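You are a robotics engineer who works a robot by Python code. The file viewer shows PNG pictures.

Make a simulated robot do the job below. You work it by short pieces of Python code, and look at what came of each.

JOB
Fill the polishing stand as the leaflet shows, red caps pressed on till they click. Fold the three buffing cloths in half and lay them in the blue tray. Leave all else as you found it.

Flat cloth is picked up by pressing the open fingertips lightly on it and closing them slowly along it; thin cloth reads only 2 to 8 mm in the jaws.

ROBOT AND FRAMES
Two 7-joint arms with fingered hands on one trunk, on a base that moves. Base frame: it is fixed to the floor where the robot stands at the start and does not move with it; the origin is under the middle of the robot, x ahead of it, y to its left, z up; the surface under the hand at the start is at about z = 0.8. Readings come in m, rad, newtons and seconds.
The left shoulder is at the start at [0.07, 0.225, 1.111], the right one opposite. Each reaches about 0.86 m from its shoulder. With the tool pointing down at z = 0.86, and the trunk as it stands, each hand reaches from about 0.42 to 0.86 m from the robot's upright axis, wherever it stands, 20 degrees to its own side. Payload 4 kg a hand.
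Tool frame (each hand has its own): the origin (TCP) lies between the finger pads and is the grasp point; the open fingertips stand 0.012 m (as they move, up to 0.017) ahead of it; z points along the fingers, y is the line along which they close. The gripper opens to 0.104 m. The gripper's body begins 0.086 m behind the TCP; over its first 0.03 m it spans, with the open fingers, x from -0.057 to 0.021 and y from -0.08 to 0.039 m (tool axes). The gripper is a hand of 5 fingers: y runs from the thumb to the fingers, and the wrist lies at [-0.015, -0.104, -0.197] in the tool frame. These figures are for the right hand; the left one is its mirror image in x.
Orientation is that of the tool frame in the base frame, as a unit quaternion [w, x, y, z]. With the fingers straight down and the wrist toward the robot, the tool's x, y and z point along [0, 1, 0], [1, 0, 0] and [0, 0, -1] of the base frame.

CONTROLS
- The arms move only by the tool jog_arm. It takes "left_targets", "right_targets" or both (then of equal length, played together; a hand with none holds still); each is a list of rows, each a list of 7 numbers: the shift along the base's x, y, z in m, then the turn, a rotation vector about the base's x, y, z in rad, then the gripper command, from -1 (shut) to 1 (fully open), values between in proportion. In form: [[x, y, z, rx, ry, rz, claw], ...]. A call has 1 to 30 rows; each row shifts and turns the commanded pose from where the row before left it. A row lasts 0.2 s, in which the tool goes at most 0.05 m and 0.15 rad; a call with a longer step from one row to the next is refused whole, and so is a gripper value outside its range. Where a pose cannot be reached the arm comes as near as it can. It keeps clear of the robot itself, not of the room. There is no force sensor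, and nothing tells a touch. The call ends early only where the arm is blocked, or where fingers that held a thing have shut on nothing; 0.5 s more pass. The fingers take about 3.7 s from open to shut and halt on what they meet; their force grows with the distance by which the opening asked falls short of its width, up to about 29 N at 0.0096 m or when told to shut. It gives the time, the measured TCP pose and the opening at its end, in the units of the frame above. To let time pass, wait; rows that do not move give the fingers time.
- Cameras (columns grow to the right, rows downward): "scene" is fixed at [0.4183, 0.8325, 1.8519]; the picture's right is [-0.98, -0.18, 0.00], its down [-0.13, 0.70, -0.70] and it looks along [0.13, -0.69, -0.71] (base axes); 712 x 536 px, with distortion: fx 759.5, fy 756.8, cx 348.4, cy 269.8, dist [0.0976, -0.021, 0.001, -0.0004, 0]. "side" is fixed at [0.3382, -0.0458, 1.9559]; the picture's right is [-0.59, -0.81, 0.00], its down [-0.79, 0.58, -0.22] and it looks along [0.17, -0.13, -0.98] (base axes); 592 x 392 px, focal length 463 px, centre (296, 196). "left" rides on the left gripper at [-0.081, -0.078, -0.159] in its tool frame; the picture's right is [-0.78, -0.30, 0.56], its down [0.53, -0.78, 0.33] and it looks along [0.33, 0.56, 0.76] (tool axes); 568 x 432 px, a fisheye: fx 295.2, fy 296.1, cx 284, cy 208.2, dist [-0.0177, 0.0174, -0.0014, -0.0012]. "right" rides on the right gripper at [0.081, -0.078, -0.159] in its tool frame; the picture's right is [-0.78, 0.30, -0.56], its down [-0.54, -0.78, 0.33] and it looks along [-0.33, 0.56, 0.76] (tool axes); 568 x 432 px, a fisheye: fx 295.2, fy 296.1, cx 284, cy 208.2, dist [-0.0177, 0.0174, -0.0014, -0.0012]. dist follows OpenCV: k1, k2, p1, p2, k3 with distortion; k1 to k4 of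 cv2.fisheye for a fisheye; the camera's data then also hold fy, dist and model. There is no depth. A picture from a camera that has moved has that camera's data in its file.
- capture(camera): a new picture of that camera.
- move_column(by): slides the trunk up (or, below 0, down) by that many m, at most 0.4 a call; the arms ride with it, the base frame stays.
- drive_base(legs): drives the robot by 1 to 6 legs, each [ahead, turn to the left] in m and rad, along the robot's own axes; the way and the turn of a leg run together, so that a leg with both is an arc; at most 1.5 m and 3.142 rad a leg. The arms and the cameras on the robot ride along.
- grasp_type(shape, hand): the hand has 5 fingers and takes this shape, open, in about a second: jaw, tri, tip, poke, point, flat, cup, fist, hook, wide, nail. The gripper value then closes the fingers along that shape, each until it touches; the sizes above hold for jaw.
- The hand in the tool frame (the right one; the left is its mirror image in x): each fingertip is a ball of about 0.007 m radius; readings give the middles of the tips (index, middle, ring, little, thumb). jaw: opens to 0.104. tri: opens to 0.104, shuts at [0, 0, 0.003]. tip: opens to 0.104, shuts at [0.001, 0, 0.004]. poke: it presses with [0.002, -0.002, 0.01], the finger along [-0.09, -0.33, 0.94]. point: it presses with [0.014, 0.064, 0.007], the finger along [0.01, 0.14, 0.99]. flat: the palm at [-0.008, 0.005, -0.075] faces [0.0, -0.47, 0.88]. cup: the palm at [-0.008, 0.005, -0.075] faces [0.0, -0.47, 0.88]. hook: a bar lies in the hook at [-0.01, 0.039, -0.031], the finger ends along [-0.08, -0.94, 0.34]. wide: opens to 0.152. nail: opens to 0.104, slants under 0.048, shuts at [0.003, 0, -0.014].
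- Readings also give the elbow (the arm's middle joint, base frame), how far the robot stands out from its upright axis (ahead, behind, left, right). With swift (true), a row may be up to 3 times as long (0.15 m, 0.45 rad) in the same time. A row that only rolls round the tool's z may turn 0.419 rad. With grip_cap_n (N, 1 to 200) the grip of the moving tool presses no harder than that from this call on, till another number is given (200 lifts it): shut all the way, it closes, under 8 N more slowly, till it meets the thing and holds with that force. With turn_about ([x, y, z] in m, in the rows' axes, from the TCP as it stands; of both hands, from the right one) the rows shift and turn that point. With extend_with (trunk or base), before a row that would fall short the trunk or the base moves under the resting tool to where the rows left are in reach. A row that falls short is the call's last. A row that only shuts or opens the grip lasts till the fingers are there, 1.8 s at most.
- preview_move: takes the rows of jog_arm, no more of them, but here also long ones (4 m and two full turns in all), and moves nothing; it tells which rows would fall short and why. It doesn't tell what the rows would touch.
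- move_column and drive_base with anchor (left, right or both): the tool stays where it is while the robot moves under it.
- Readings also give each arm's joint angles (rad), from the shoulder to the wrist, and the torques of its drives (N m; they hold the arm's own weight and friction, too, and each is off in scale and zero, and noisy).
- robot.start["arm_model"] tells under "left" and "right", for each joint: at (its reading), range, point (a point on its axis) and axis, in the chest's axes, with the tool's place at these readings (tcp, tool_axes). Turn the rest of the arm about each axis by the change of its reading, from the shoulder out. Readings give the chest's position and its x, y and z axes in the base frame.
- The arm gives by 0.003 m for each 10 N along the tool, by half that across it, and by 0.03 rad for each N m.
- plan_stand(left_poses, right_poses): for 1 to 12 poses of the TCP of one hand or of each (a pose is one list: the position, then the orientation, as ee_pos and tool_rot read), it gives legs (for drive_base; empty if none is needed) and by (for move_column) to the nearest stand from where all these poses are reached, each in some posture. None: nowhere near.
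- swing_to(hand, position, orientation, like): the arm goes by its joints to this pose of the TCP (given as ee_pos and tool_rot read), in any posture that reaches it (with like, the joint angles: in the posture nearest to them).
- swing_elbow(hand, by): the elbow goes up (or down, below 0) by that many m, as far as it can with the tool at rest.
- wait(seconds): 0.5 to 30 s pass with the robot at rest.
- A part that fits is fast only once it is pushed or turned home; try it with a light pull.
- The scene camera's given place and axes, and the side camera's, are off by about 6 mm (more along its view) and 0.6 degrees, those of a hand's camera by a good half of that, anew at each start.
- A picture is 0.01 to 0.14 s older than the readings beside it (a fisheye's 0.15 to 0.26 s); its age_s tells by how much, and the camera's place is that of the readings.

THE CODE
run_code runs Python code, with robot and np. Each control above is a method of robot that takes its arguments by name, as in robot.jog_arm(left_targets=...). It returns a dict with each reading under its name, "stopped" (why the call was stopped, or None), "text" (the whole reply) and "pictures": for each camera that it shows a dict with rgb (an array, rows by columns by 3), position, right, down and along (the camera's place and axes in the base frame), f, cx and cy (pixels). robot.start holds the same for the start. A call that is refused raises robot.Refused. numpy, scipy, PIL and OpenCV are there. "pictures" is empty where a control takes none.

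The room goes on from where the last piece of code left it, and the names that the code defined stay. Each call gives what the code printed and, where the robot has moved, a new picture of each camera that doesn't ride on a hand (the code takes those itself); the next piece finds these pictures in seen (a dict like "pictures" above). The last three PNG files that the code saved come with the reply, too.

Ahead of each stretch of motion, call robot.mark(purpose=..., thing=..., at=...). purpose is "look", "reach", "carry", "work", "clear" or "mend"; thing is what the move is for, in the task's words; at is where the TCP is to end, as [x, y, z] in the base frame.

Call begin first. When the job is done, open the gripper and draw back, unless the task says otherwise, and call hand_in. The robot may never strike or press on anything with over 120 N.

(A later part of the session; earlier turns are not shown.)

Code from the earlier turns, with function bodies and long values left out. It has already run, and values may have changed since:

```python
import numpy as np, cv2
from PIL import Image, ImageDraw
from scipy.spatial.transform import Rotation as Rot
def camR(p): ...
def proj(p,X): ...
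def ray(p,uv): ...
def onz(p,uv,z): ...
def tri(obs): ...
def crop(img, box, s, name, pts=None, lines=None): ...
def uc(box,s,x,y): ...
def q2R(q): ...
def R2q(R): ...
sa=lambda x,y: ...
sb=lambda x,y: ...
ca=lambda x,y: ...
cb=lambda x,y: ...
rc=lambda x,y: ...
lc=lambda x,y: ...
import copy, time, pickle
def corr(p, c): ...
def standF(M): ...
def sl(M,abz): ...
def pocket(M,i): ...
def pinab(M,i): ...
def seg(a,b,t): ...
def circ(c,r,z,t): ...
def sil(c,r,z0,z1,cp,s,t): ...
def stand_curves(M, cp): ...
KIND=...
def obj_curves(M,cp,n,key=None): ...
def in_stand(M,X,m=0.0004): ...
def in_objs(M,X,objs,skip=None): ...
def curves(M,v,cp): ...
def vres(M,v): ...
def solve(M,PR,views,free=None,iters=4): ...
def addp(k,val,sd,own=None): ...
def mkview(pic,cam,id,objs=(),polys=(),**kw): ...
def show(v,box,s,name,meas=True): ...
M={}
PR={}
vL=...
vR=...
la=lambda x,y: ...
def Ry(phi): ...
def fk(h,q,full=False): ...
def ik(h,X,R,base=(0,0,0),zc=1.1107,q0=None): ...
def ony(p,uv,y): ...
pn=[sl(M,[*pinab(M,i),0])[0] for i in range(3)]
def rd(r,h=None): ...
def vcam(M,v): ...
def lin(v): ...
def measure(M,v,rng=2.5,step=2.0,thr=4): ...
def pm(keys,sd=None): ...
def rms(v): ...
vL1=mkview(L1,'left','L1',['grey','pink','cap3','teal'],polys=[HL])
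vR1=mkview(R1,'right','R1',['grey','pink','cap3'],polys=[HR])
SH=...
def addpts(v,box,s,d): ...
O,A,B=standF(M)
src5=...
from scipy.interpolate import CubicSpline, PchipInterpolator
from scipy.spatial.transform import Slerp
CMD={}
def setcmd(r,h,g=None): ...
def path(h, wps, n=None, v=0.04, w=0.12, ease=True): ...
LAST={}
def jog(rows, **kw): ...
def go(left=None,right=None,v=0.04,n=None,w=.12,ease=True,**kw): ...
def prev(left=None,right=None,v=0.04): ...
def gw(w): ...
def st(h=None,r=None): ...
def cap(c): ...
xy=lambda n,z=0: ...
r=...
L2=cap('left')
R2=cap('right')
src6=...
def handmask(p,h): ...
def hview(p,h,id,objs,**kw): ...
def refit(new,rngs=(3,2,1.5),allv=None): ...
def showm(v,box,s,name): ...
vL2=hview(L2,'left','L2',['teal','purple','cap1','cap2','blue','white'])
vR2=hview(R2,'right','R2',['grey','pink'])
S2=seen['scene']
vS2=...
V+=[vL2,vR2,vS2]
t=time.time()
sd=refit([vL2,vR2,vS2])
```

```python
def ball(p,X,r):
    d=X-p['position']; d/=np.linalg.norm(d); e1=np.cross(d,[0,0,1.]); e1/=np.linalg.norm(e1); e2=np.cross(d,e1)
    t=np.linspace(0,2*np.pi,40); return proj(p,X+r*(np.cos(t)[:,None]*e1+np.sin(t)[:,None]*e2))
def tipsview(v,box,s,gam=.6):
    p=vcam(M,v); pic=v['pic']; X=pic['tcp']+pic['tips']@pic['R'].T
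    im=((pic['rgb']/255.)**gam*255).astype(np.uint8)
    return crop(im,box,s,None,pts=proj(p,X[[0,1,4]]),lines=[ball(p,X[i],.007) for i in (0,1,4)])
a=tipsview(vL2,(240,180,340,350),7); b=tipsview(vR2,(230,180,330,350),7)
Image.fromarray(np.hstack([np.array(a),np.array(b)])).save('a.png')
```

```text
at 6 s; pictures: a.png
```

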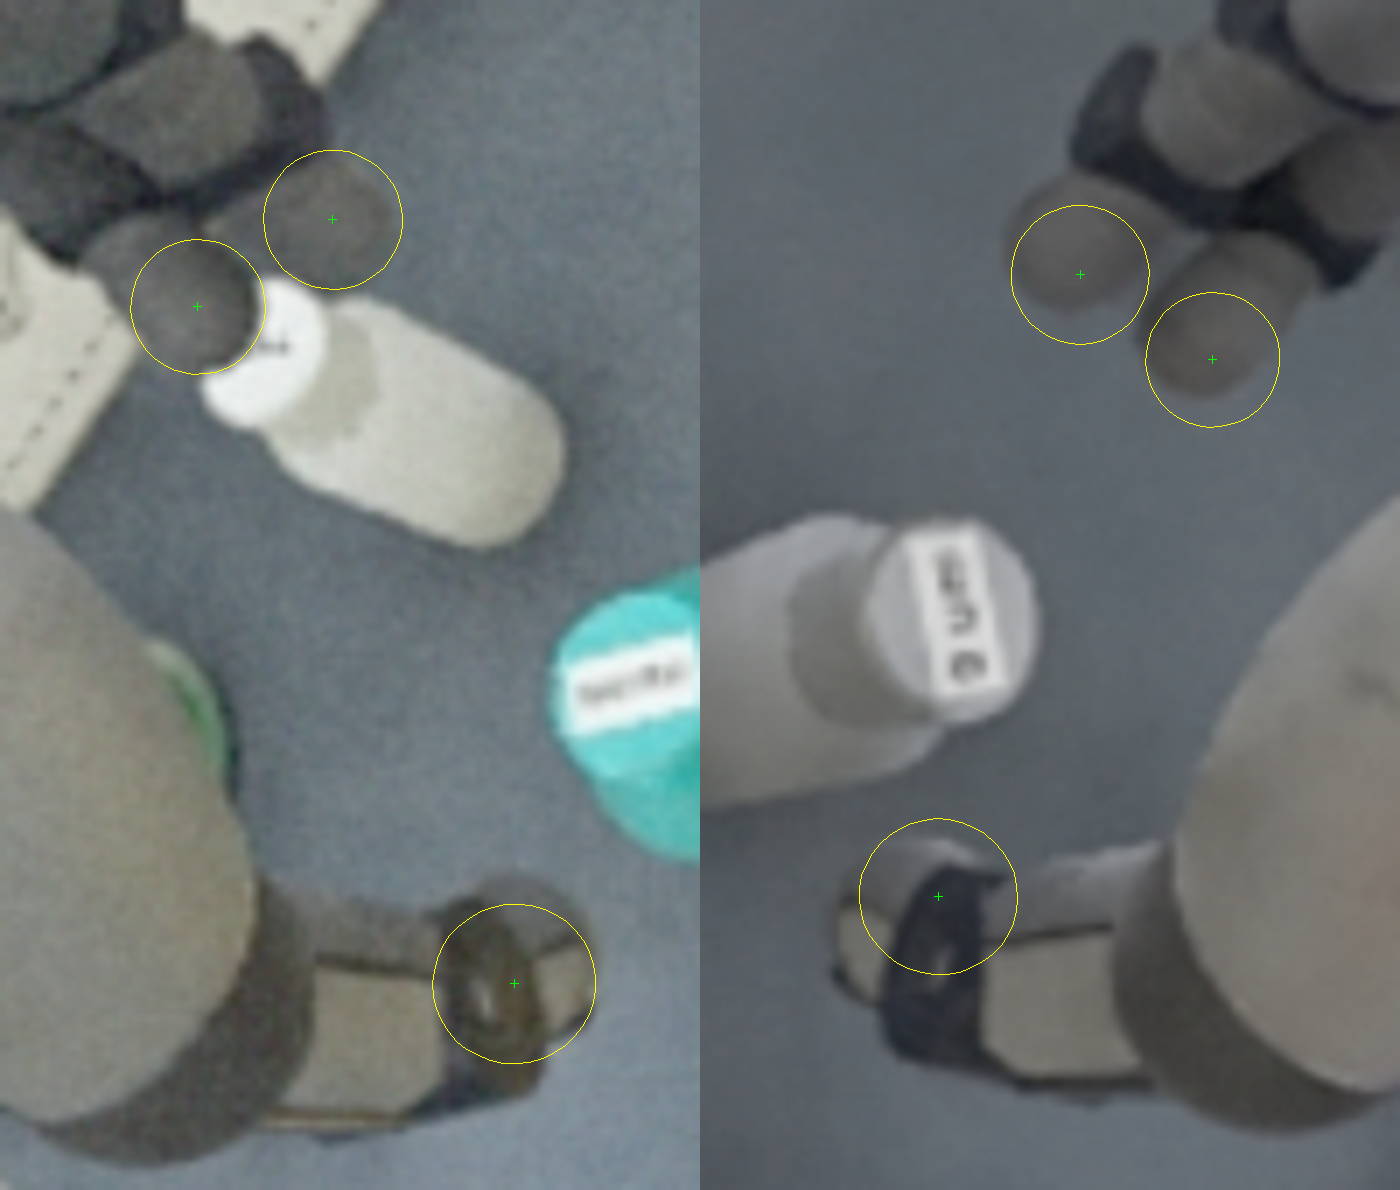

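```python
def rest():
    r=robot.wait(seconds=0.5); LAST.update(r); return r
rest(); st()
for h,p in(('left',L2),('right',R2)):
    q=cap(h); print(q['position']-p['position'],q['tips'][[0,1,4]],q['R'].T@(q['position']-q['tcp']))
    p['tips']=q['tips']; p['tcp']=q['tcp']; p['R']=q['R']
a=tipsview(vL2,(240,180,340,350),7); b=tipsview(vR2,(230,180,330,350),7)
Image.fromarray(np.hstack([np.array(a),np.array(b)])).save('a.png')
```

```text
left [0.6608 0.1599 0.9501] err mm [-0.   0.8  0.1] yaw -45.0 roterr [-0.001  0.002  0.   ] w 0.0648 q [ 1.46  1.44 -1.34  1.98  1.56 -1.05  0.09] el [0.382, 0.465, 1.11]
right [ 0.6849 -0.3339  0.8951] err mm [-0.3  0.4  0.1] yaw -4.9 roterr [0.001 0.001 0.001] w 0.0551 q [ 1.02  0.31 -0.7   1.41  0.6  -1.47  0.39] el [0.312, -0.422, 0.959]
t 6.8 stopped None chest z 1.1116
[ 0.0001 -0.0008  0.    ] [[-0.0093  0.0389  0.0036]
 [ 0.0085  0.0394  0.0036]
 [ 0.0005 -0.0401  0.0028]] [-0.0814 -0.0787 -0.1586]
[-0.0004 -0.0003  0.    ] [[ 0.0098  0.0354  0.0042]
 [-0.0094  0.0348  0.0035]
 [-0.0002 -0.0361  0.0033]] [ 0.0816 -0.0779 -0.1592]
at 7 s; pictures: scene, side, a.png
```

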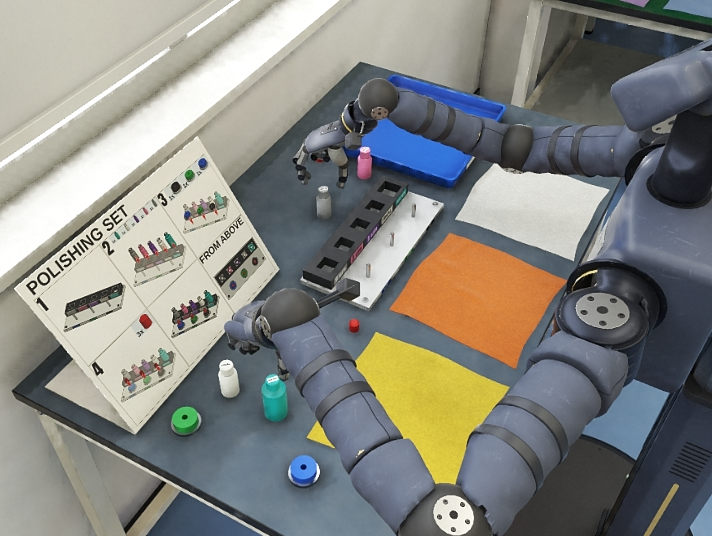

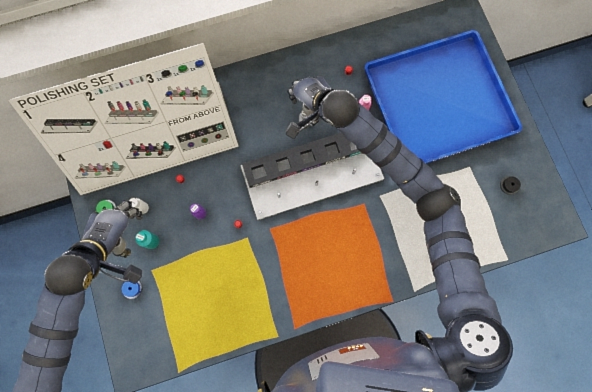

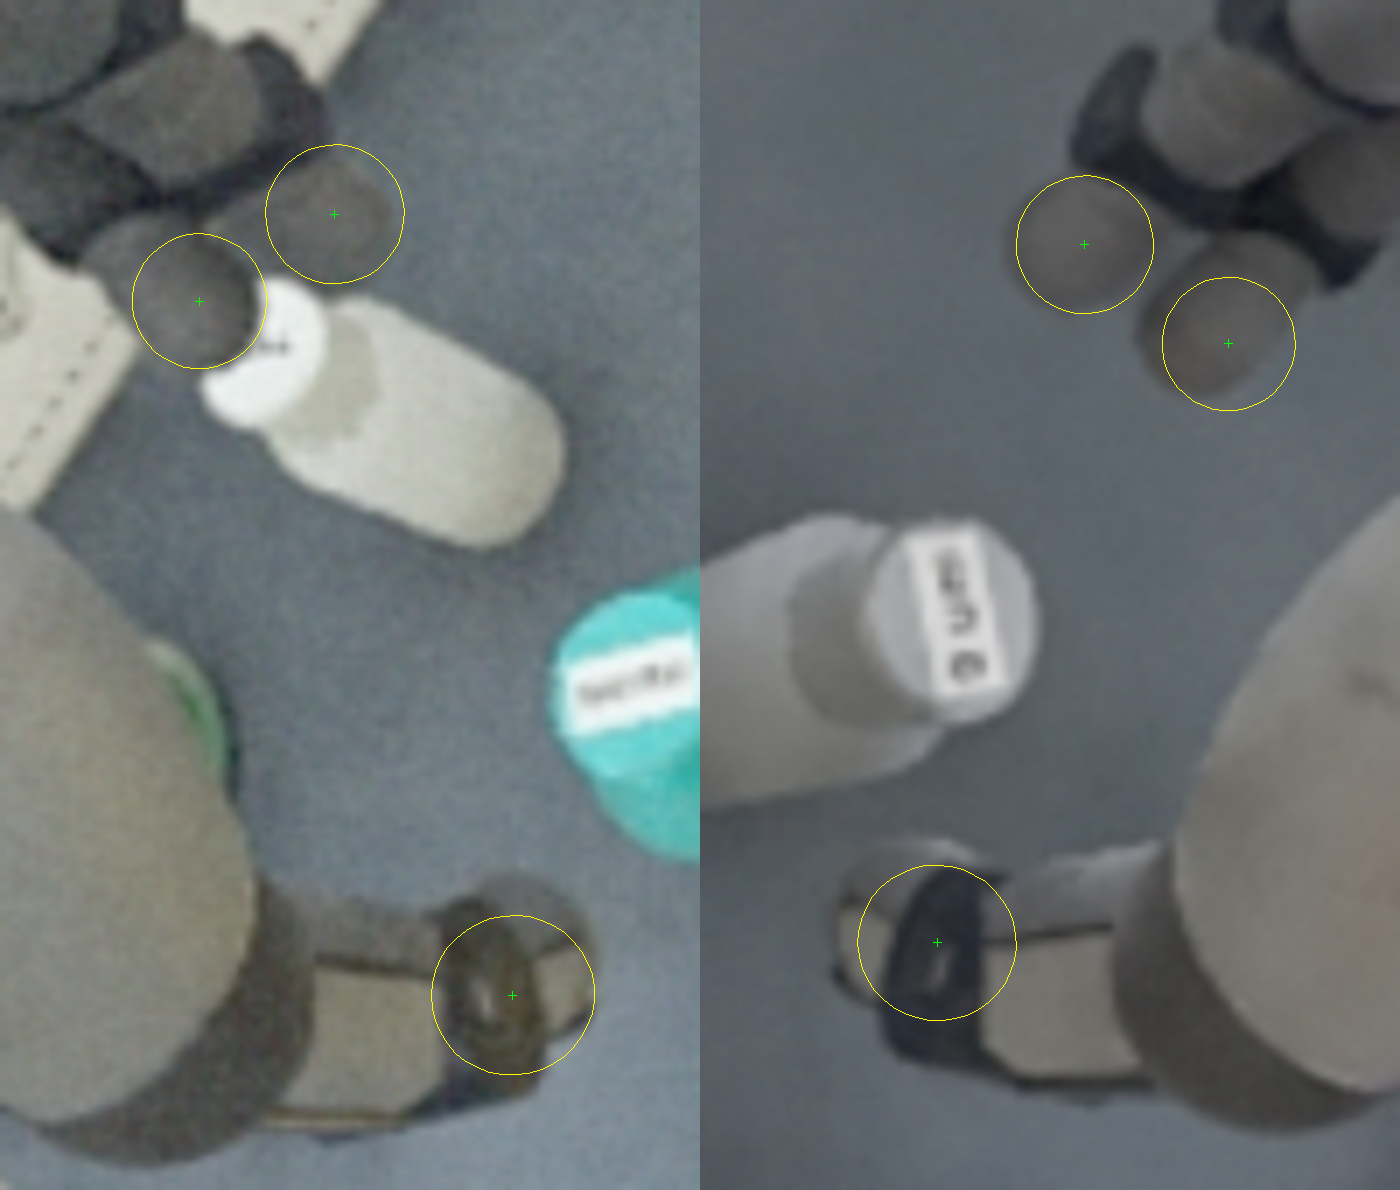

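```python
src7=r'''
_vres0=vres
def vres(M,v):
    r=_vres0(M,v)
    if v.get('tp'):
        p=corr(v['pic'],[M[f"{v['cam']}{i}"] for i in range(6)])
        r=np.r_[r,np.concatenate([(proj(p,v['pic']['tcp']+v['pic']['R']@np.array(x))[0]-uv)/s for x,uv,s in v['tp']])]
    return r
'''
open('lib7.py','w').write(src7); exec(src7)
L2b=cap('left'); R2b=cap('right')
V.remove(vL2) if False else None
V=[v for v in V if v['id'] not in('L2','R2')]
vL2=hview(L2b,'left','L2',['teal','purple','cap1','cap2','blue','white']); vR2=hview(R2b,'right','R2',['grey','pink'])
vL2['tp']=[(L2b['tips'][0],uc((240,180),7,327,222),2),(L2b['tips'][1],uc((240,180),7,192,298),2),(L2b['tips'][4],uc((240,180),7,518,953),2.5)]
vR2['tp']=[(R2b['tips'][0],uc((230,180),7,372,238),2),(R2b['tips'][1],uc((230,180),7,505,332),2),(R2b['tips'][4],uc((230,180),7,215,917),2.5)]
V+=[vL2,vR2]; sd=refit([vL2,vR2])
pm(SH,sd); pm([f'{c}{i}' for c in('left','right') for i in range(6)],sd); pm([n+a for n in KIND for a in 'xy'])
zg=M['zt']+0.0455
robot.mark(purpose='reach',thing='grey bottle',at=xy('grey',zg).tolist())
go(right=[(xy('grey',zg),None,gw(.048))],v=.02)
r=jog({'right':[[0,0,0,0,0,0,-1]]},grip_cap_n=12); st('right')
rest(); st('right'); R3=cap('right'); L3=cap('left'); print(R3['tips'])
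crop(R3['rgb'],(150,150,400,400),4,'a.png')
```

```text
ox=0.5711(0.9) oy=-0.2714(0.8) psi=-0.3182(1.5) zt=0.8002(1.5) hp=0.0121(0.3) hb=0.0249(0.2) hl=0.1651(0.3) bd=0.0631(0.2) pf=-0.0810(0.2) pl=0.1692(0.3) pa=0.0294(0.1) pb0=0.0002(0.1) pb4=-0.0000(0.1) pitch=0.0648(0.1) hw=0.0160(0.0) hw4=0.0200(0.1) pfl=0.0024(0.2) sbr=0.0148(0.1) sbcr=0.0101(0.0) sbH=0.0722(0.3) tbr=0.0188(0.1) tbcr=0.0101(0.1) tbH=0.0901(0.4) wr=0.0199(0.1) wH=0.0209(0.4) whr=0.0045(0.1) cr=0.0084(0.1) cH=0.0176(0.2)
left0=-0.0019(0.8) left1=-0.0003(0.7) left2=0.0029(1.3) left3=0.0008(1.4) left4=-0.0014(1.3) left5=-0.0044(1.5) right0=-0.0008(0.8) right1=0.0002(0.7) right2=-0.0007(1.4) right3=-0.0054(1.4) right4=0.0026(1.3) right5=-0.0016(1.4)
greyx=0.6848 greyy=-0.3346 pinkx=0.6246 pinky=-0.4820 purplex=0.6472 purpley=0.0217 whitex=0.7457 whitey=0.1323 tealx=0.6601 tealy=0.1594 bluex=0.5898 bluey=0.2596 greenx=0.7958 greeny=0.2074 blackx=0.2381 blacky=-0.6578 cap1x=0.7498 cap1y=0.0133 cap2x=0.5665 cap2y=-0.0399 cap3x=0.7344 cap3y=-0.5188
right [ 0.6846 -0.3343  0.8457] err mm [-0.2  0.3 -0. ] yaw -4.9 roterr [0.002 0.004 0.001] w 0.0221 q [ 0.94  0.31 -0.71  1.39  0.56 -1.37  0.38] el [0.299, -0.419, 0.937]
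t 9.8 stopped None chest z 1.1116
right [ 0.6847 -0.3344  0.8455] err mm [-0.1  0.2 -0.2] yaw -4.9 roterr [0.002 0.004 0.001] w 0.023 q [ 0.94  0.31 -0.71  1.39  0.56 -1.37  0.38] el [0.299, -0.419, 0.937]
t 10.3 stopped None chest z 1.1116
[[ 0.009   0.0182  0.0043]
 [-0.0086  0.0186  0.0034]
 [-0.0256 -0.006  -0.0644]
 [-0.0369 -0.0063 -0.0687]
 [-0.0001 -0.0188  0.0031]]
at 10 s; pictures: scene, side, a.png
```

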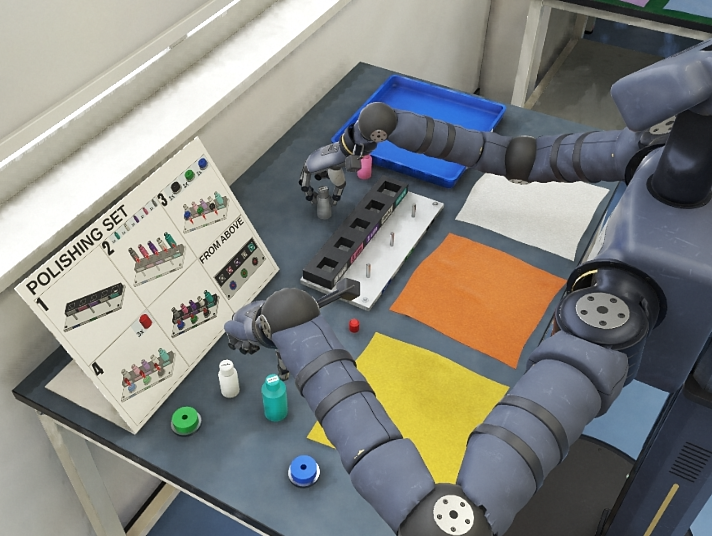

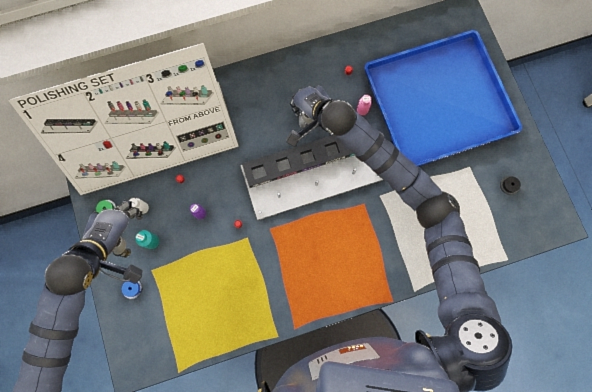

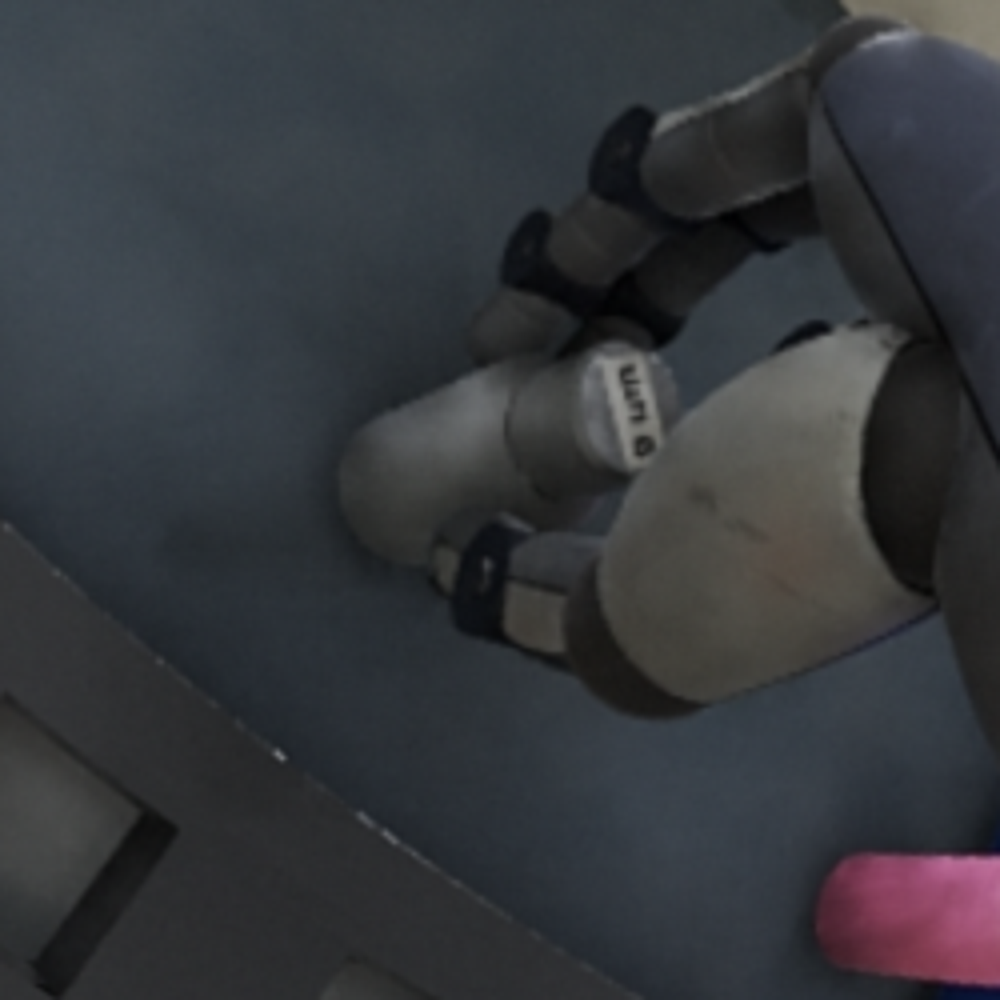

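```python
src8=r'''
_oc0=obj_curves
def oframe(M,key):
    c=np.array([M[key+'x'],M[key+'y'],M['zt']+M.get(key+'z',0)]); return c,Rot.from_rotvec([M.get(key+'tx',0),M.get(key+'ty',0),0]).as_matrix()
def obj_curves(M,cp,n,key=None):
    key=key or n
    if key+'tx' not in M: return _oc0(M,cp,n,key)
    c,R=oframe(M,key); C=_oc0(M,c+R.T@(cp-c),n,key)
    return {k:((lambda t,f=f:c+(f(t)-c)@R.T),rg) for k,(f,rg) in C.items()}
def newobj(key,X,sxy=.003,sz=.001,stilt=.03,tilt=(0,0)):
    addp(key+'x',X[0],sxy,key);addp(key+'y',X[1],sxy,key);addp(key+'z',X[2]-M['zt'],sz,key);addp(key+'tx',tilt[0],stilt,key);addp(key+'ty',tilt[1],stilt,key)
def okeys(key): return [key+a for a in('x','y','z','tx','ty')]
def vkeys(v): return [f"{v['id']}_{i}" for i in range(6)] if v['cam'] in('left','right') else []
def local(views,keys,rngs=(3,2,1.5,1.5)):
    free=[k for key in keys for k in okeys(key) if k in M]+[k for v in views for k in vkeys(v)]
    for rng in rngs:
        for v in views: measure(M,v,rng)
        sd=solve(M,PR,views,free=free,iters=3)
    return sd
def PK(i): return sl(M,[*pocket(M,i)[:2],M['zt']+M['hp']+M['hb']])[0]
def PN(i): return sl(M,[*pinab(M,i),M['zt']+M['hp']+M['pinh']])[0]
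def rel(key,T,sd=None):
    c,R=oframe(M,key); O,A,B=standF(M); d=c-T
    print(key,'base',c,'minus target: a %.2f b %.2f z %.2f mm'%(d@A*1e3,d@B*1e3,d[2]*1e3),'axis a,b deg',np.round(np.degrees([R[:,2]@A,R[:,2]@B]),1), 'sd',[round(sd[k]*1e3,2) for k in okeys(key)] if sd else '')
    return d
def two(a,b,name='a.png'):
    a=Image.open(a) if isinstance(a,str) else a; b=Image.open(b) if isinstance(b,str) else b
    im=Image.new('RGB',(a.width+b.width,max(a.height,b.height))); im.paste(a,(0,0)); im.paste(b,(a.width,0)); im.save(name)
def zoom(v,X,half=45,s=8,gam=.75,meas=True):
    u=proj(vcam(M,v),X)[0]; box=tuple(int(x) for x in(u[0]-half,u[1]-half,u[0]+half,u[1]+half))
    q=dict(v); q['pic']=dict(v['pic']); q['pic']['rgb']=((v['pic']['rgb']/255.)**gam*255).astype(np.uint8)
    if not meas: q['meas']={}
    show(q,box,s,'/tmp/z.png'); v['box']=(box,s); return Image.open('/tmp/z.png').copy()
'''
open('lib8.py','w').write(src8); exec(src8)
vR3=hview(R3,'right','R3',[('grey','g3'),'pink'])
newobj('g3',xy('grey',M['zt']),sz=.0003)
sd=local([vR3],['g3']); rel('g3',xy('grey',M['zt']),sd); pm(vkeys(vR3))
off=oframe(M,'g3')[0]-R3['tcp']; print('off',off)
T=PK(0)+[0,0,.005]-off
robot.mark(purpose='carry',thing='grey bottle',at=(T-[0,0,.028]).tolist())
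p0=CMD['right']['p'].copy()
go(right=[(p0+[0,0,.04],None,None),(p0*[1,1,0]*.7+T*[1,1,0]*.3+[0,0,.908],None,None),(T+[0,0,.015],None,None),(T,None,None)],v=.035)
rest(); st('right'); R4=cap('right'); L4=cap('left'); S4=cap('scene')
newobj('g4',R4['tcp']+off)
vR4=hview(R4,'right','R4',[('grey','g4'),'cap2']); vL4=hview(L4,'left','L4',[('grey','g4'),'teal','purple','cap1','cap2','blue','white']); vS4=mkview(S4,'scene','S4',[('grey','g4')],stand=False)
two(zoom(vR4,PK(0)+[0,0,.02],60,7),zoom(vL4,PK(0)+[0,0,.02],40,8))
zoom(vS4,PK(0)+[0,0,.02],50,7).save('b.png')
```

```text
g3 base [ 0.6838 -0.3342  0.8002] minus target: a -1.02 b 0.06 z -0.02 mm axis a,b deg [ 1.6 -0.1] sd [np.float64(0.3), np.float64(0.29), np.float64(0.29), np.float64(8.97), np.float64(5.38)]
R3_0=-0.0003 R3_1=-0.0000 R3_2=-0.0002 R3_3=0.0002 R3_4=0.0001 R3_5=-0.0004
off [-0.0009  0.0002 -0.0453]
right [ 0.6406 -0.1569  0.8873] err mm [ 0.2  0.6 -0.2] yaw -4.9 roterr [0.002 0.004 0.001] w 0.0216 q [ 1.04  0.13 -0.98  1.63  0.5  -1.62  0.82] el [0.341, -0.367, 0.954]
t 13.1 stopped None chest z 1.1116
at 13 s; pictures: scene, side, a.png, z.png, b.png
```

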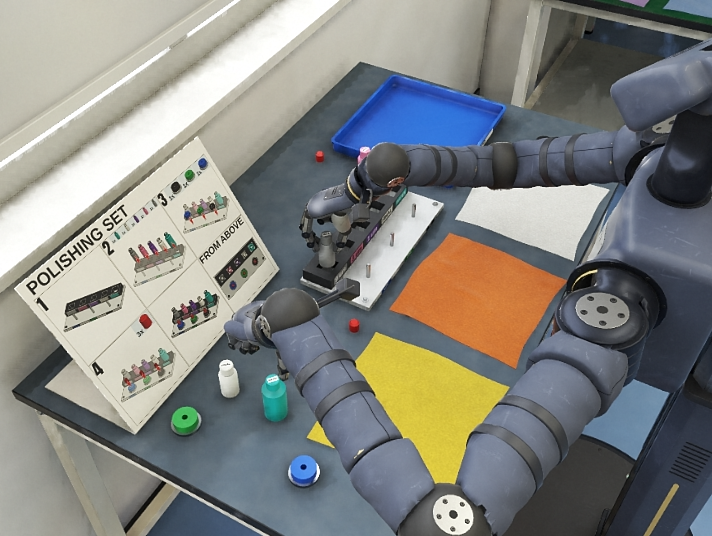

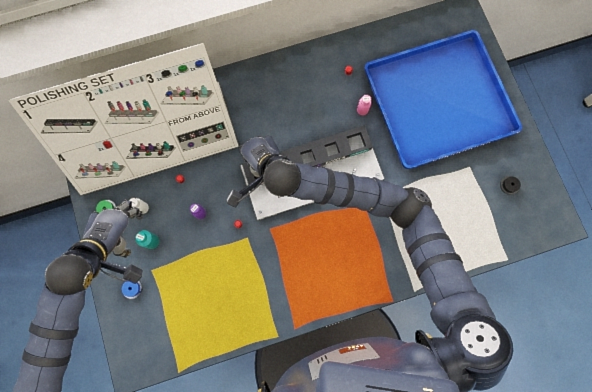

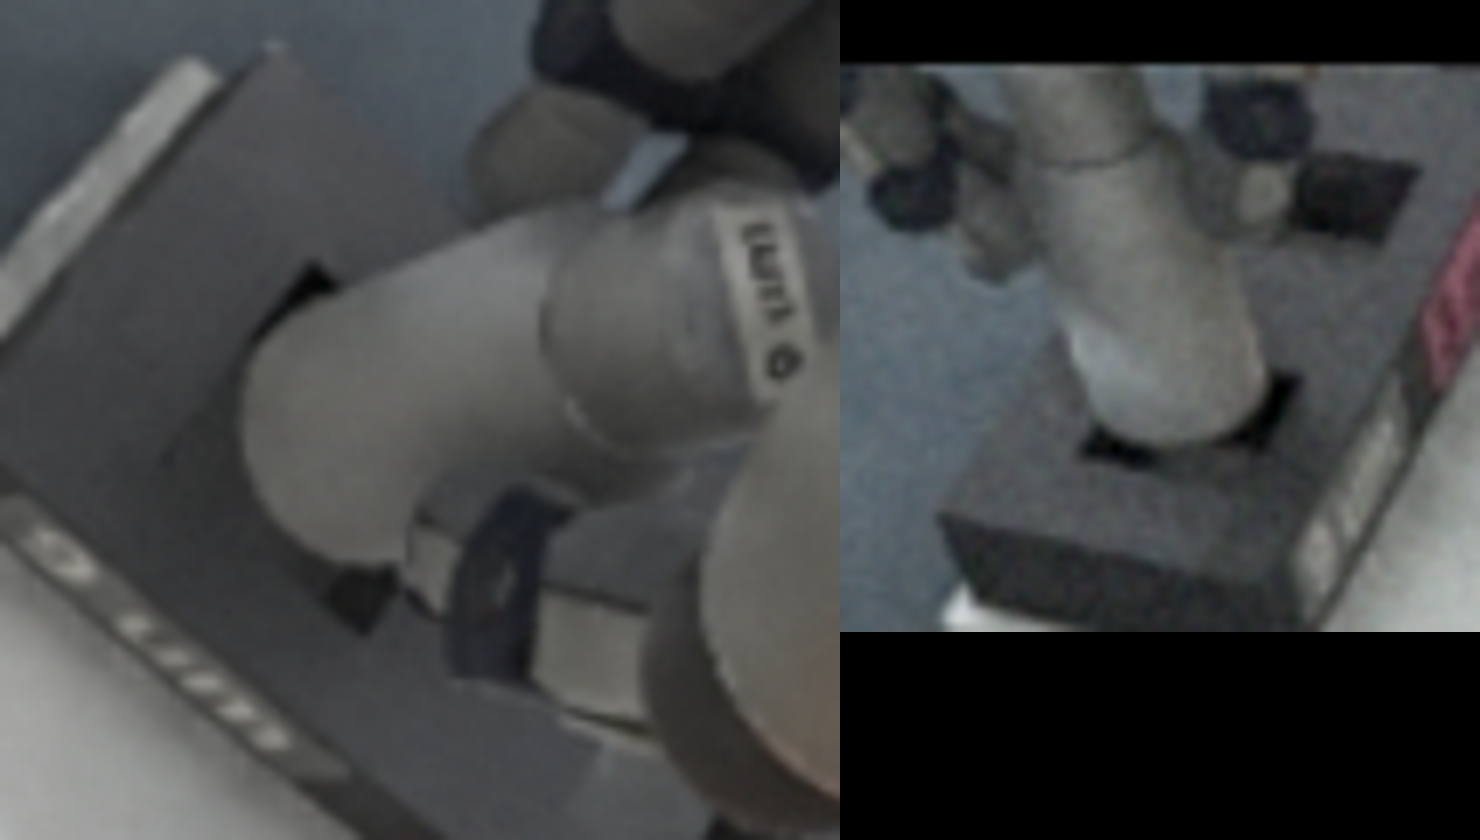

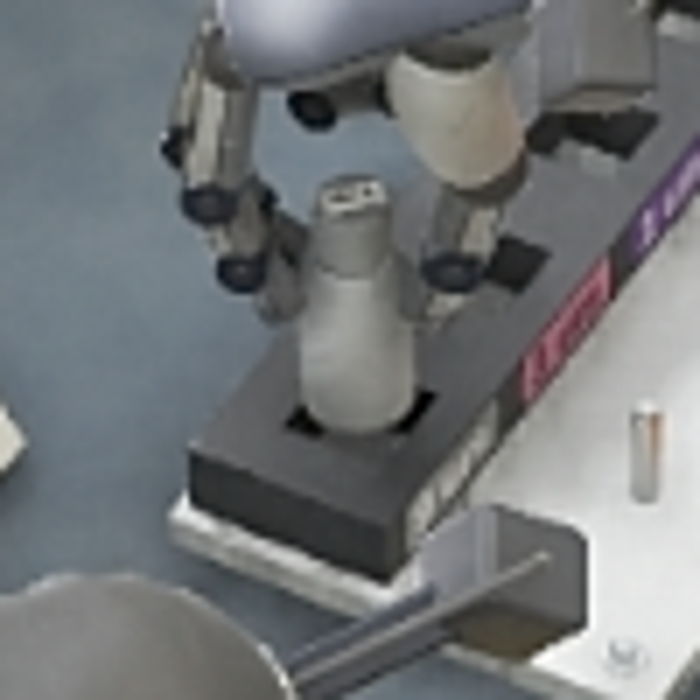

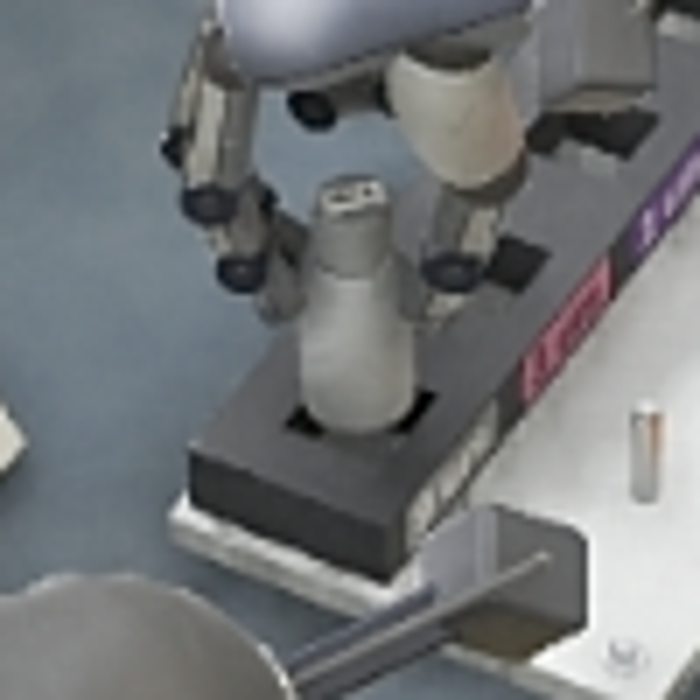

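```python
src9=r'''
def show(v,box,s,name=None,meas=True):
    p=vcam(M,v); C=curves(M,v,p['position']); im=crop(v['pic']['rgb'],box,s,None); dr=ImageDraw.Draw(im)
    T=lambda q:((q[0]+.5-box[0])*s,(q[1]+.5-box[1])*s)
    for n,m in v.get('meas',{}).items():
        for a,b in zip(proj(p,C[n][0](m[0])),m[1]):
            x,y=T(a); dr.rectangle([x-1,y-1,x+1,y+1],fill=(255,255,0))
            if meas: x,y=T(b); dr.rectangle([x-1,y-1,x+1,y+1],fill=(255,0,255))
    if name: im.save(name)
    return im
def zoom(v,X,half=45,s=8,gam=.75,meas=True):
    u=proj(vcam(M,v),X)[0]; box=tuple(int(x) for x in(u[0]-half,u[1]-half,u[0]+half,u[1]+half))
    q=dict(v); q['pic']=dict(v['pic']); q['pic']['rgb']=((v['pic']['rgb']/255.)**gam*255).astype(np.uint8)
    if not meas: q['meas']={}
    v['box']=(box,s); return show(q,box,s)
def row(ims,name='a.png'):
    im=Image.new('RGB',(sum(a.width for a in ims),max(a.height for a in ims))); x=0
    for a in ims: im.paste(a,(x,0)); x+=a.width
    im.save(name)
def armmask(v,p):
    # mask the other (or any) hand, as capsules, in view v; p is that hand's picture (with tips)
    c=vcam(M,v); m=np.zeros(v['mask'].shape,np.uint8); sg=1 if p['tips'][2][0]<0 else -1
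    def capsule(a,b,r):
        X=p['tcp']+seg(a,b,np.linspace(0,1,12))@p['R'].T; u=proj(c,X); d=np.linalg.norm(X-c['position'],axis=1)
        for q,dd in zip(u,d):
            if np.all(abs(q)<2000): cv2.circle(m,(int(round(q[0])),int(round(q[1]))),int(np.ceil(c['f']*r/dd)),1,-1)
    for i in (0,1):
        t=p['tips'][i]; capsule(t,t+[0,.014,-.016],.0085); capsule(t+[0,.014,-.016],t*[1,.6,1]+[0,.035,-.042],.011); capsule(t*[1,.6,1]+[0,.035,-.042],[t[0],.02,-.09],.012)
    t=p['tips'][4]; capsule(t,t+[0,-.008,-.018],.009); capsule(t+[0,-.008,-.018],[0,-.04,-.05],.012); capsule([0,-.04,-.05],[0,-.04,-.1],.02)
    capsule([-.015*sg,.01,-.1],[-.015*sg,-.104,-.197],.04); capsule([.081*sg,-.078,-.165],[.081*sg,-.085,-.175],.028)
    v['mask']|=m>0
'''
open('lib9.py','w').write(src9); exec(src9)
armmask(vL4,R4); armmask(vS4,R4)
vS4['stand']=True; armmask(vS4,L4)
sd=local([vR4,vL4,vS4],['g4']); d=rel('g4',PK(0),sd); pm(vkeys(vR4)); print('off',oframe(M,'g4')[0]-R4['tcp'],R4['tips'][[0,1,4]])
row([zoom(vR4,PK(0)+[0,0,.02],60,6),zoom(vL4,PK(0)+[0,0,.02],35,8),zoom(vS4,PK(0)+[0,0,.02],35,8)])
```

```text
g4 base [ 0.6398 -0.1562  0.8417] minus target: a -0.14 b 1.18 z 4.45 mm axis a,b deg [ 1.9 -1.4] sd [np.float64(0.18), np.float64(0.21), np.float64(0.37), np.float64(7.62), np.float64(6.85)]
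R4_0=0.0000 R4_1=0.0003 R4_2=0.0005 R4_3=-0.0008 R4_4=0.0009 R4_5=-0.0010
off [-0.0008  0.0007 -0.0456] [[ 0.009   0.0182  0.0043]
 [-0.0086  0.0186  0.0034]
 [ 0.0013 -0.0193  0.0032]]
at 13 s; pictures: a.png
```

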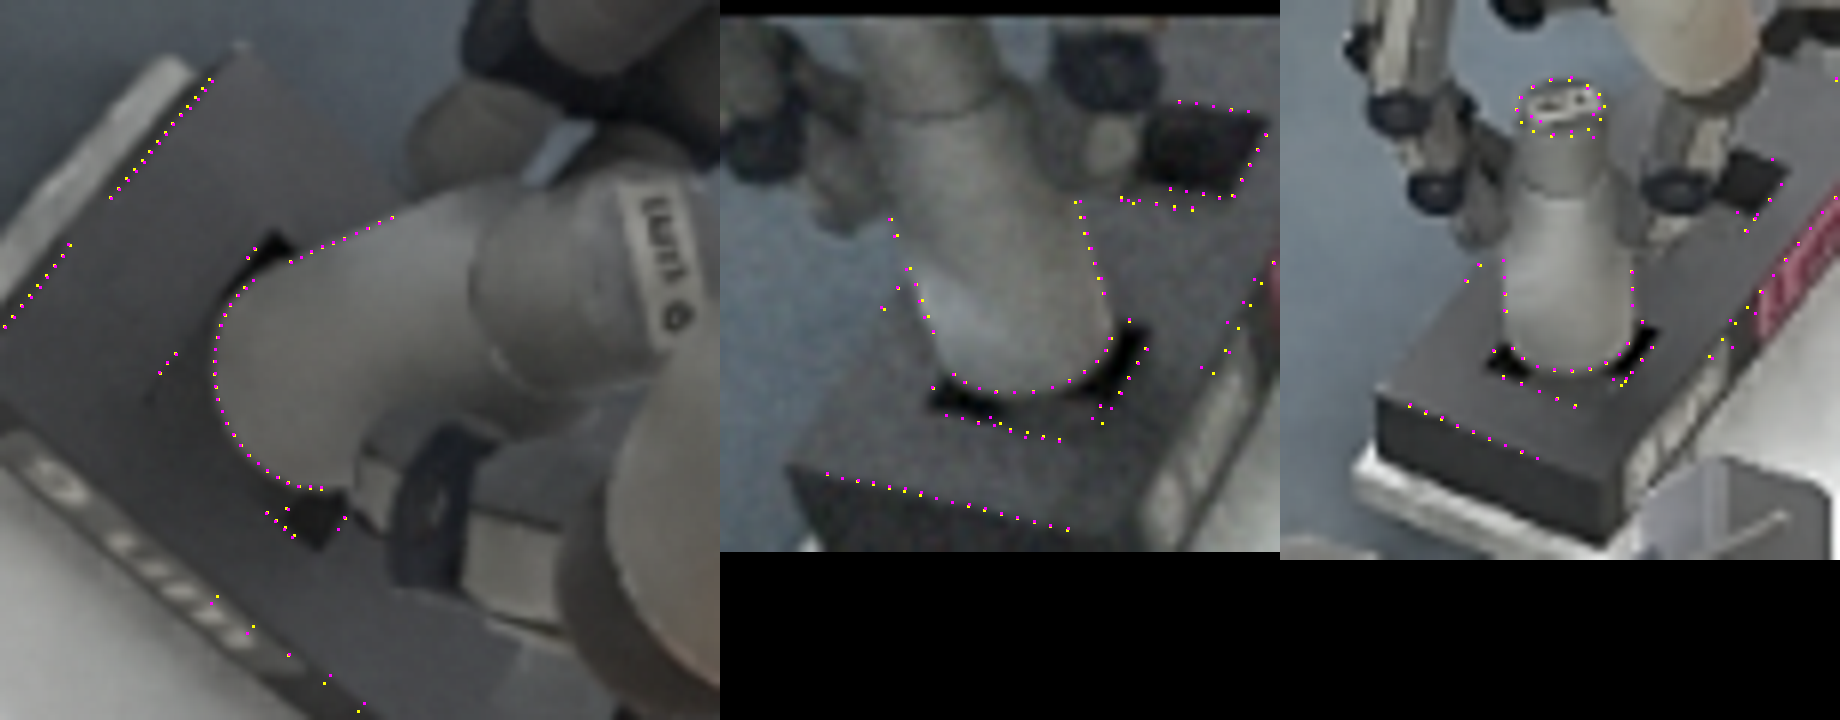

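```python
O,A,B=standF(M); Z=np.array([0,0,1.])
p0=CMD['right']['p'].copy(); c=-0.001*B+0.0001*A
go(right=[(p0+c-.002*Z,None,None),(p0+c-.008*Z,None,None),(p0+c-.0265*Z-.0005*A+.0003*B,None,None)],v=.005)
rest(); st('right'); R5=cap('right'); L5=cap('left'); S5=cap('scene')
newobj('g5',R5['tcp']+oframe(M,'g4')[0]-R4['tcp'],sz=.003)
vR5=hview(R5,'right','R5',[('grey','g5'),'cap2']); vL5=hview(L5,'left','L5',[('grey','g5'),'teal','purple','cap1','cap2','blue','white']); vS5=mkview(S5,'scene','S5',[('grey','g5')])
armmask(vL5,R5); armmask(vS5,R5); armmask(vS5,L5)
sd=local([vR5,vL5,vS5],['g5']); d=rel('g5',PK(0),sd)
row([zoom(vR5,PK(0)+[0,0,.01],60,6),zoom(vL5,PK(0)+[0,0,.01],35,8),zoom(vS5,PK(0)+[0,0,.01],35,8)])
```

```text
right [ 0.6403 -0.1575  0.8612] err mm [0.5 0.6 0.2] yaw -4.9 roterr [0.002 0.004 0.001] w 0.0216 q [ 1.    0.14 -1.    1.62  0.46 -1.57  0.82] el [0.333, -0.368, 0.942]
t 15.3 stopped None chest z 1.1116
g5 base [ 0.6397 -0.1584  0.8164] minus target: a 0.44 b -0.96 z -20.84 mm axis a,b deg [0.9 0.8] sd [np.float64(0.39), np.float64(0.43), np.float64(0.61), np.float64(12.62), np.float64(6.38)]
at 15 s; pictures: scene, side, a.png
```

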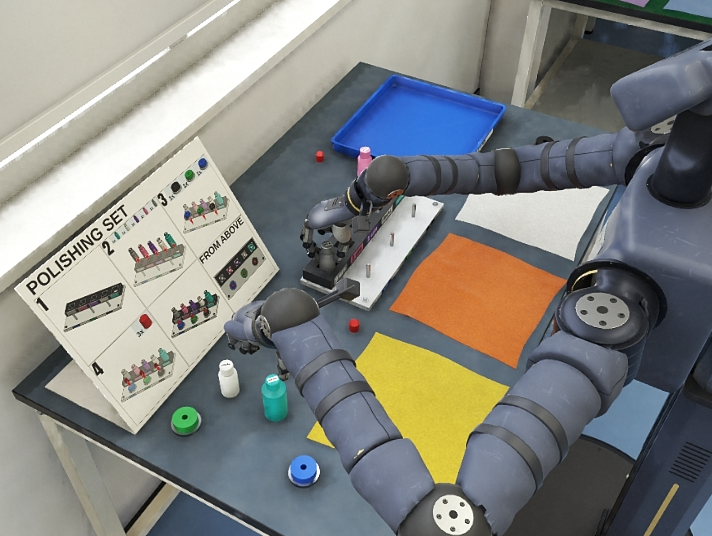

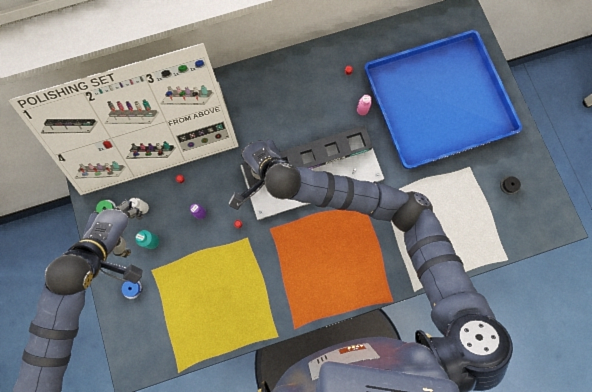

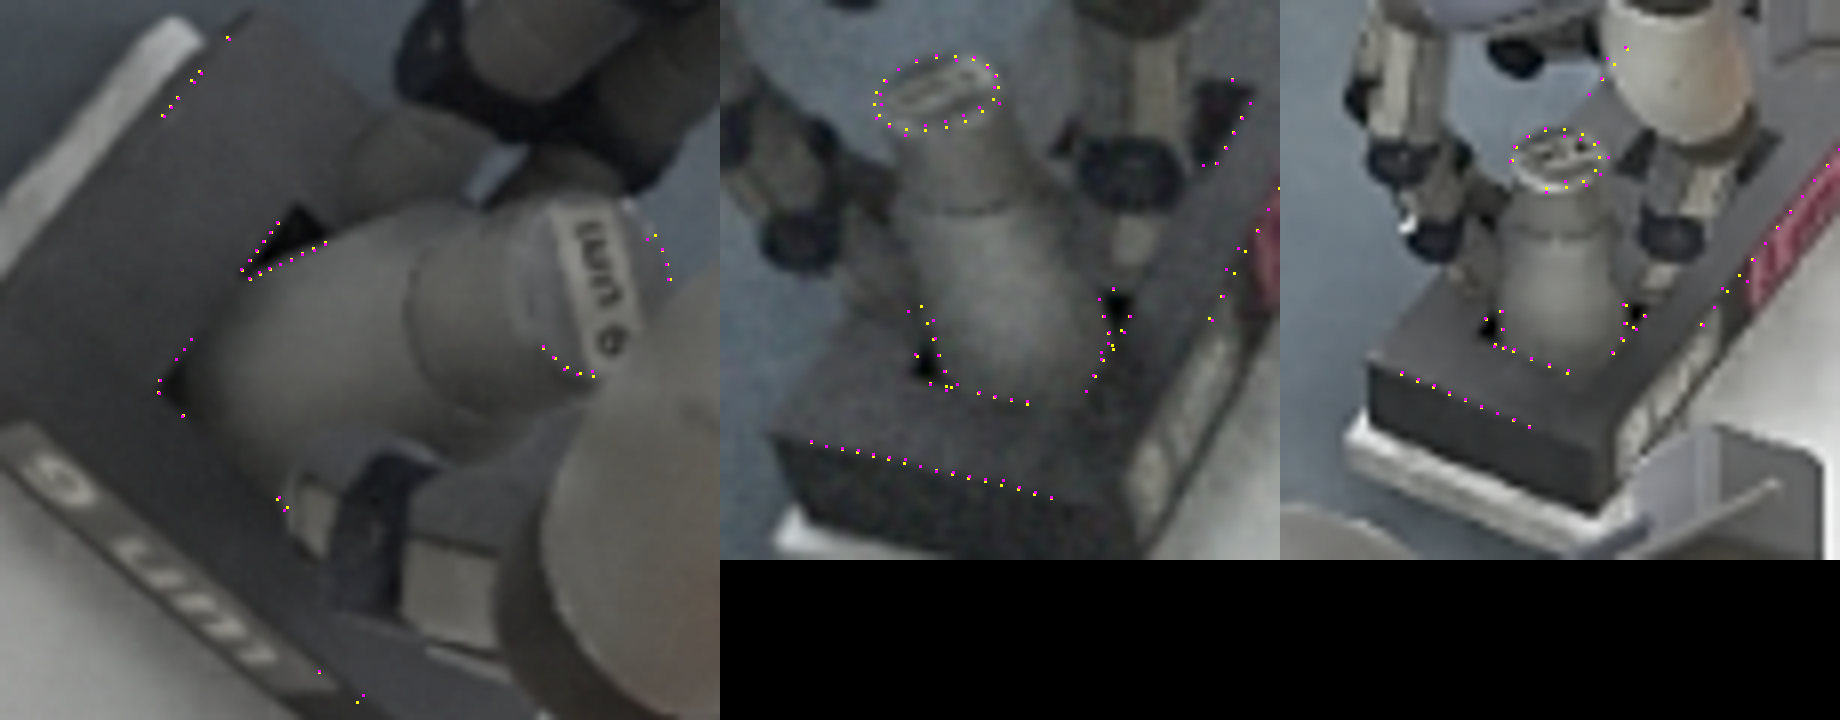

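```python
p0=CMD['right']['p'].copy()
jog({'right':[[0,0,-.0015,0,0,0,-1]]})
robot.mark(purpose='clear',thing='grey bottle',at=(p0+.05*Z).tolist())
jog({'right':[[0,0,0,0,0,0,gw(.05)]]})
robot.mark(purpose='reach',thing='pink bottle',at=xy('pink',zg).tolist())
G=xy('pink',zg)
go(right=[(p0+.03*Z,None,None),(p0*[1,1,0]*.9+G*[1,1,0]*.1+.918*Z,None,None),(G*[1,1,0]*.93+p0*[1,1,0]*.07+.912*Z,None,None),(G+.04*Z,None,None),(G,None,None)],v=.04)
st('right')
jog({'right':[[0,0,0,0,0,0,-1]]},grip_cap_n=12)
rest(); st('right'); R6=cap('right'); L6=cap('left'); print(R6['tips'][[0,1,4]])
newobj('p6',xy('pink',M['zt']),sz=.0003)
vR6=hview(R6,'right','R6',[('pink','p6'),'cap3'])
sd=local([vR6],['p6']); rel('p6',xy('pink',M['zt']),sd); print('off',oframe(M,'p6')[0]-R6['tcp'])
newobj('gS',PK(0)-.023*Z,sz=.003,stilt=.01)
vL6=hview(L6,'left','L6',[('grey','gS'),'teal','purple','cap1','cap2','blue','white']); vS6=mkview(cap('scene'),'scene','S6',[('grey','gS')]); armmask(vS6,L6); armmask(vS6,R6)
sd=local([vL6,vS6],['gS']); rel('gS',PK(0),sd)
row([zoom(vR6,G-.02*Z,60,6),zoom(vL6,PK(0)+[0,0,.01],35,8),zoom(vS6,PK(0)+[0,0,.01],35,8)])
```

```text
right [ 0.6247 -0.4819  0.8454] err mm [ 0.1  0.1 -0.3] yaw -4.9 roterr [0.002 0.004 0.001] w 0.0497 q [ 0.92  0.68 -0.71  1.43  0.88 -1.24  0.21] el [0.22, -0.507, 0.963]
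t 20.6 stopped None chest z 1.1107
right [ 0.6246 -0.4816  0.8456] err mm [ 0.   0.4 -0.1] yaw -4.9 roterr [0.002 0.004 0.001] w 0.0205 q [ 0.92  0.68 -0.71  1.43  0.87 -1.24  0.21] el [0.22, -0.507, 0.963]
t 23.0 stopped None chest z 1.1107
[[ 0.009   0.0166  0.0044]
 [-0.0091  0.0175  0.004 ]
 [ 0.0011 -0.021   0.0028]]
p6 base [ 0.6233 -0.4809  0.8001] minus target: a -1.51 b 0.63 z -0.11 mm axis a,b deg [ 0.9 -0.9] sd [np.float64(0.19), np.float64(0.19), np.float64(0.29), np.float64(7.21), np.float64(4.91)]
off [-0.0013  0.0007 -0.0455]
gS base [ 0.6399 -0.1578  0.8139] minus target: a 0.41 b -0.34 z -23.30 mm axis a,b deg [-0.3 -0. ] sd [np.float64(0.46), np.float64(1.42), np.float64(1.03), np.float64(8.9), np.float64(5.65)]
at 23 s; pictures: scene, side, a.png
```

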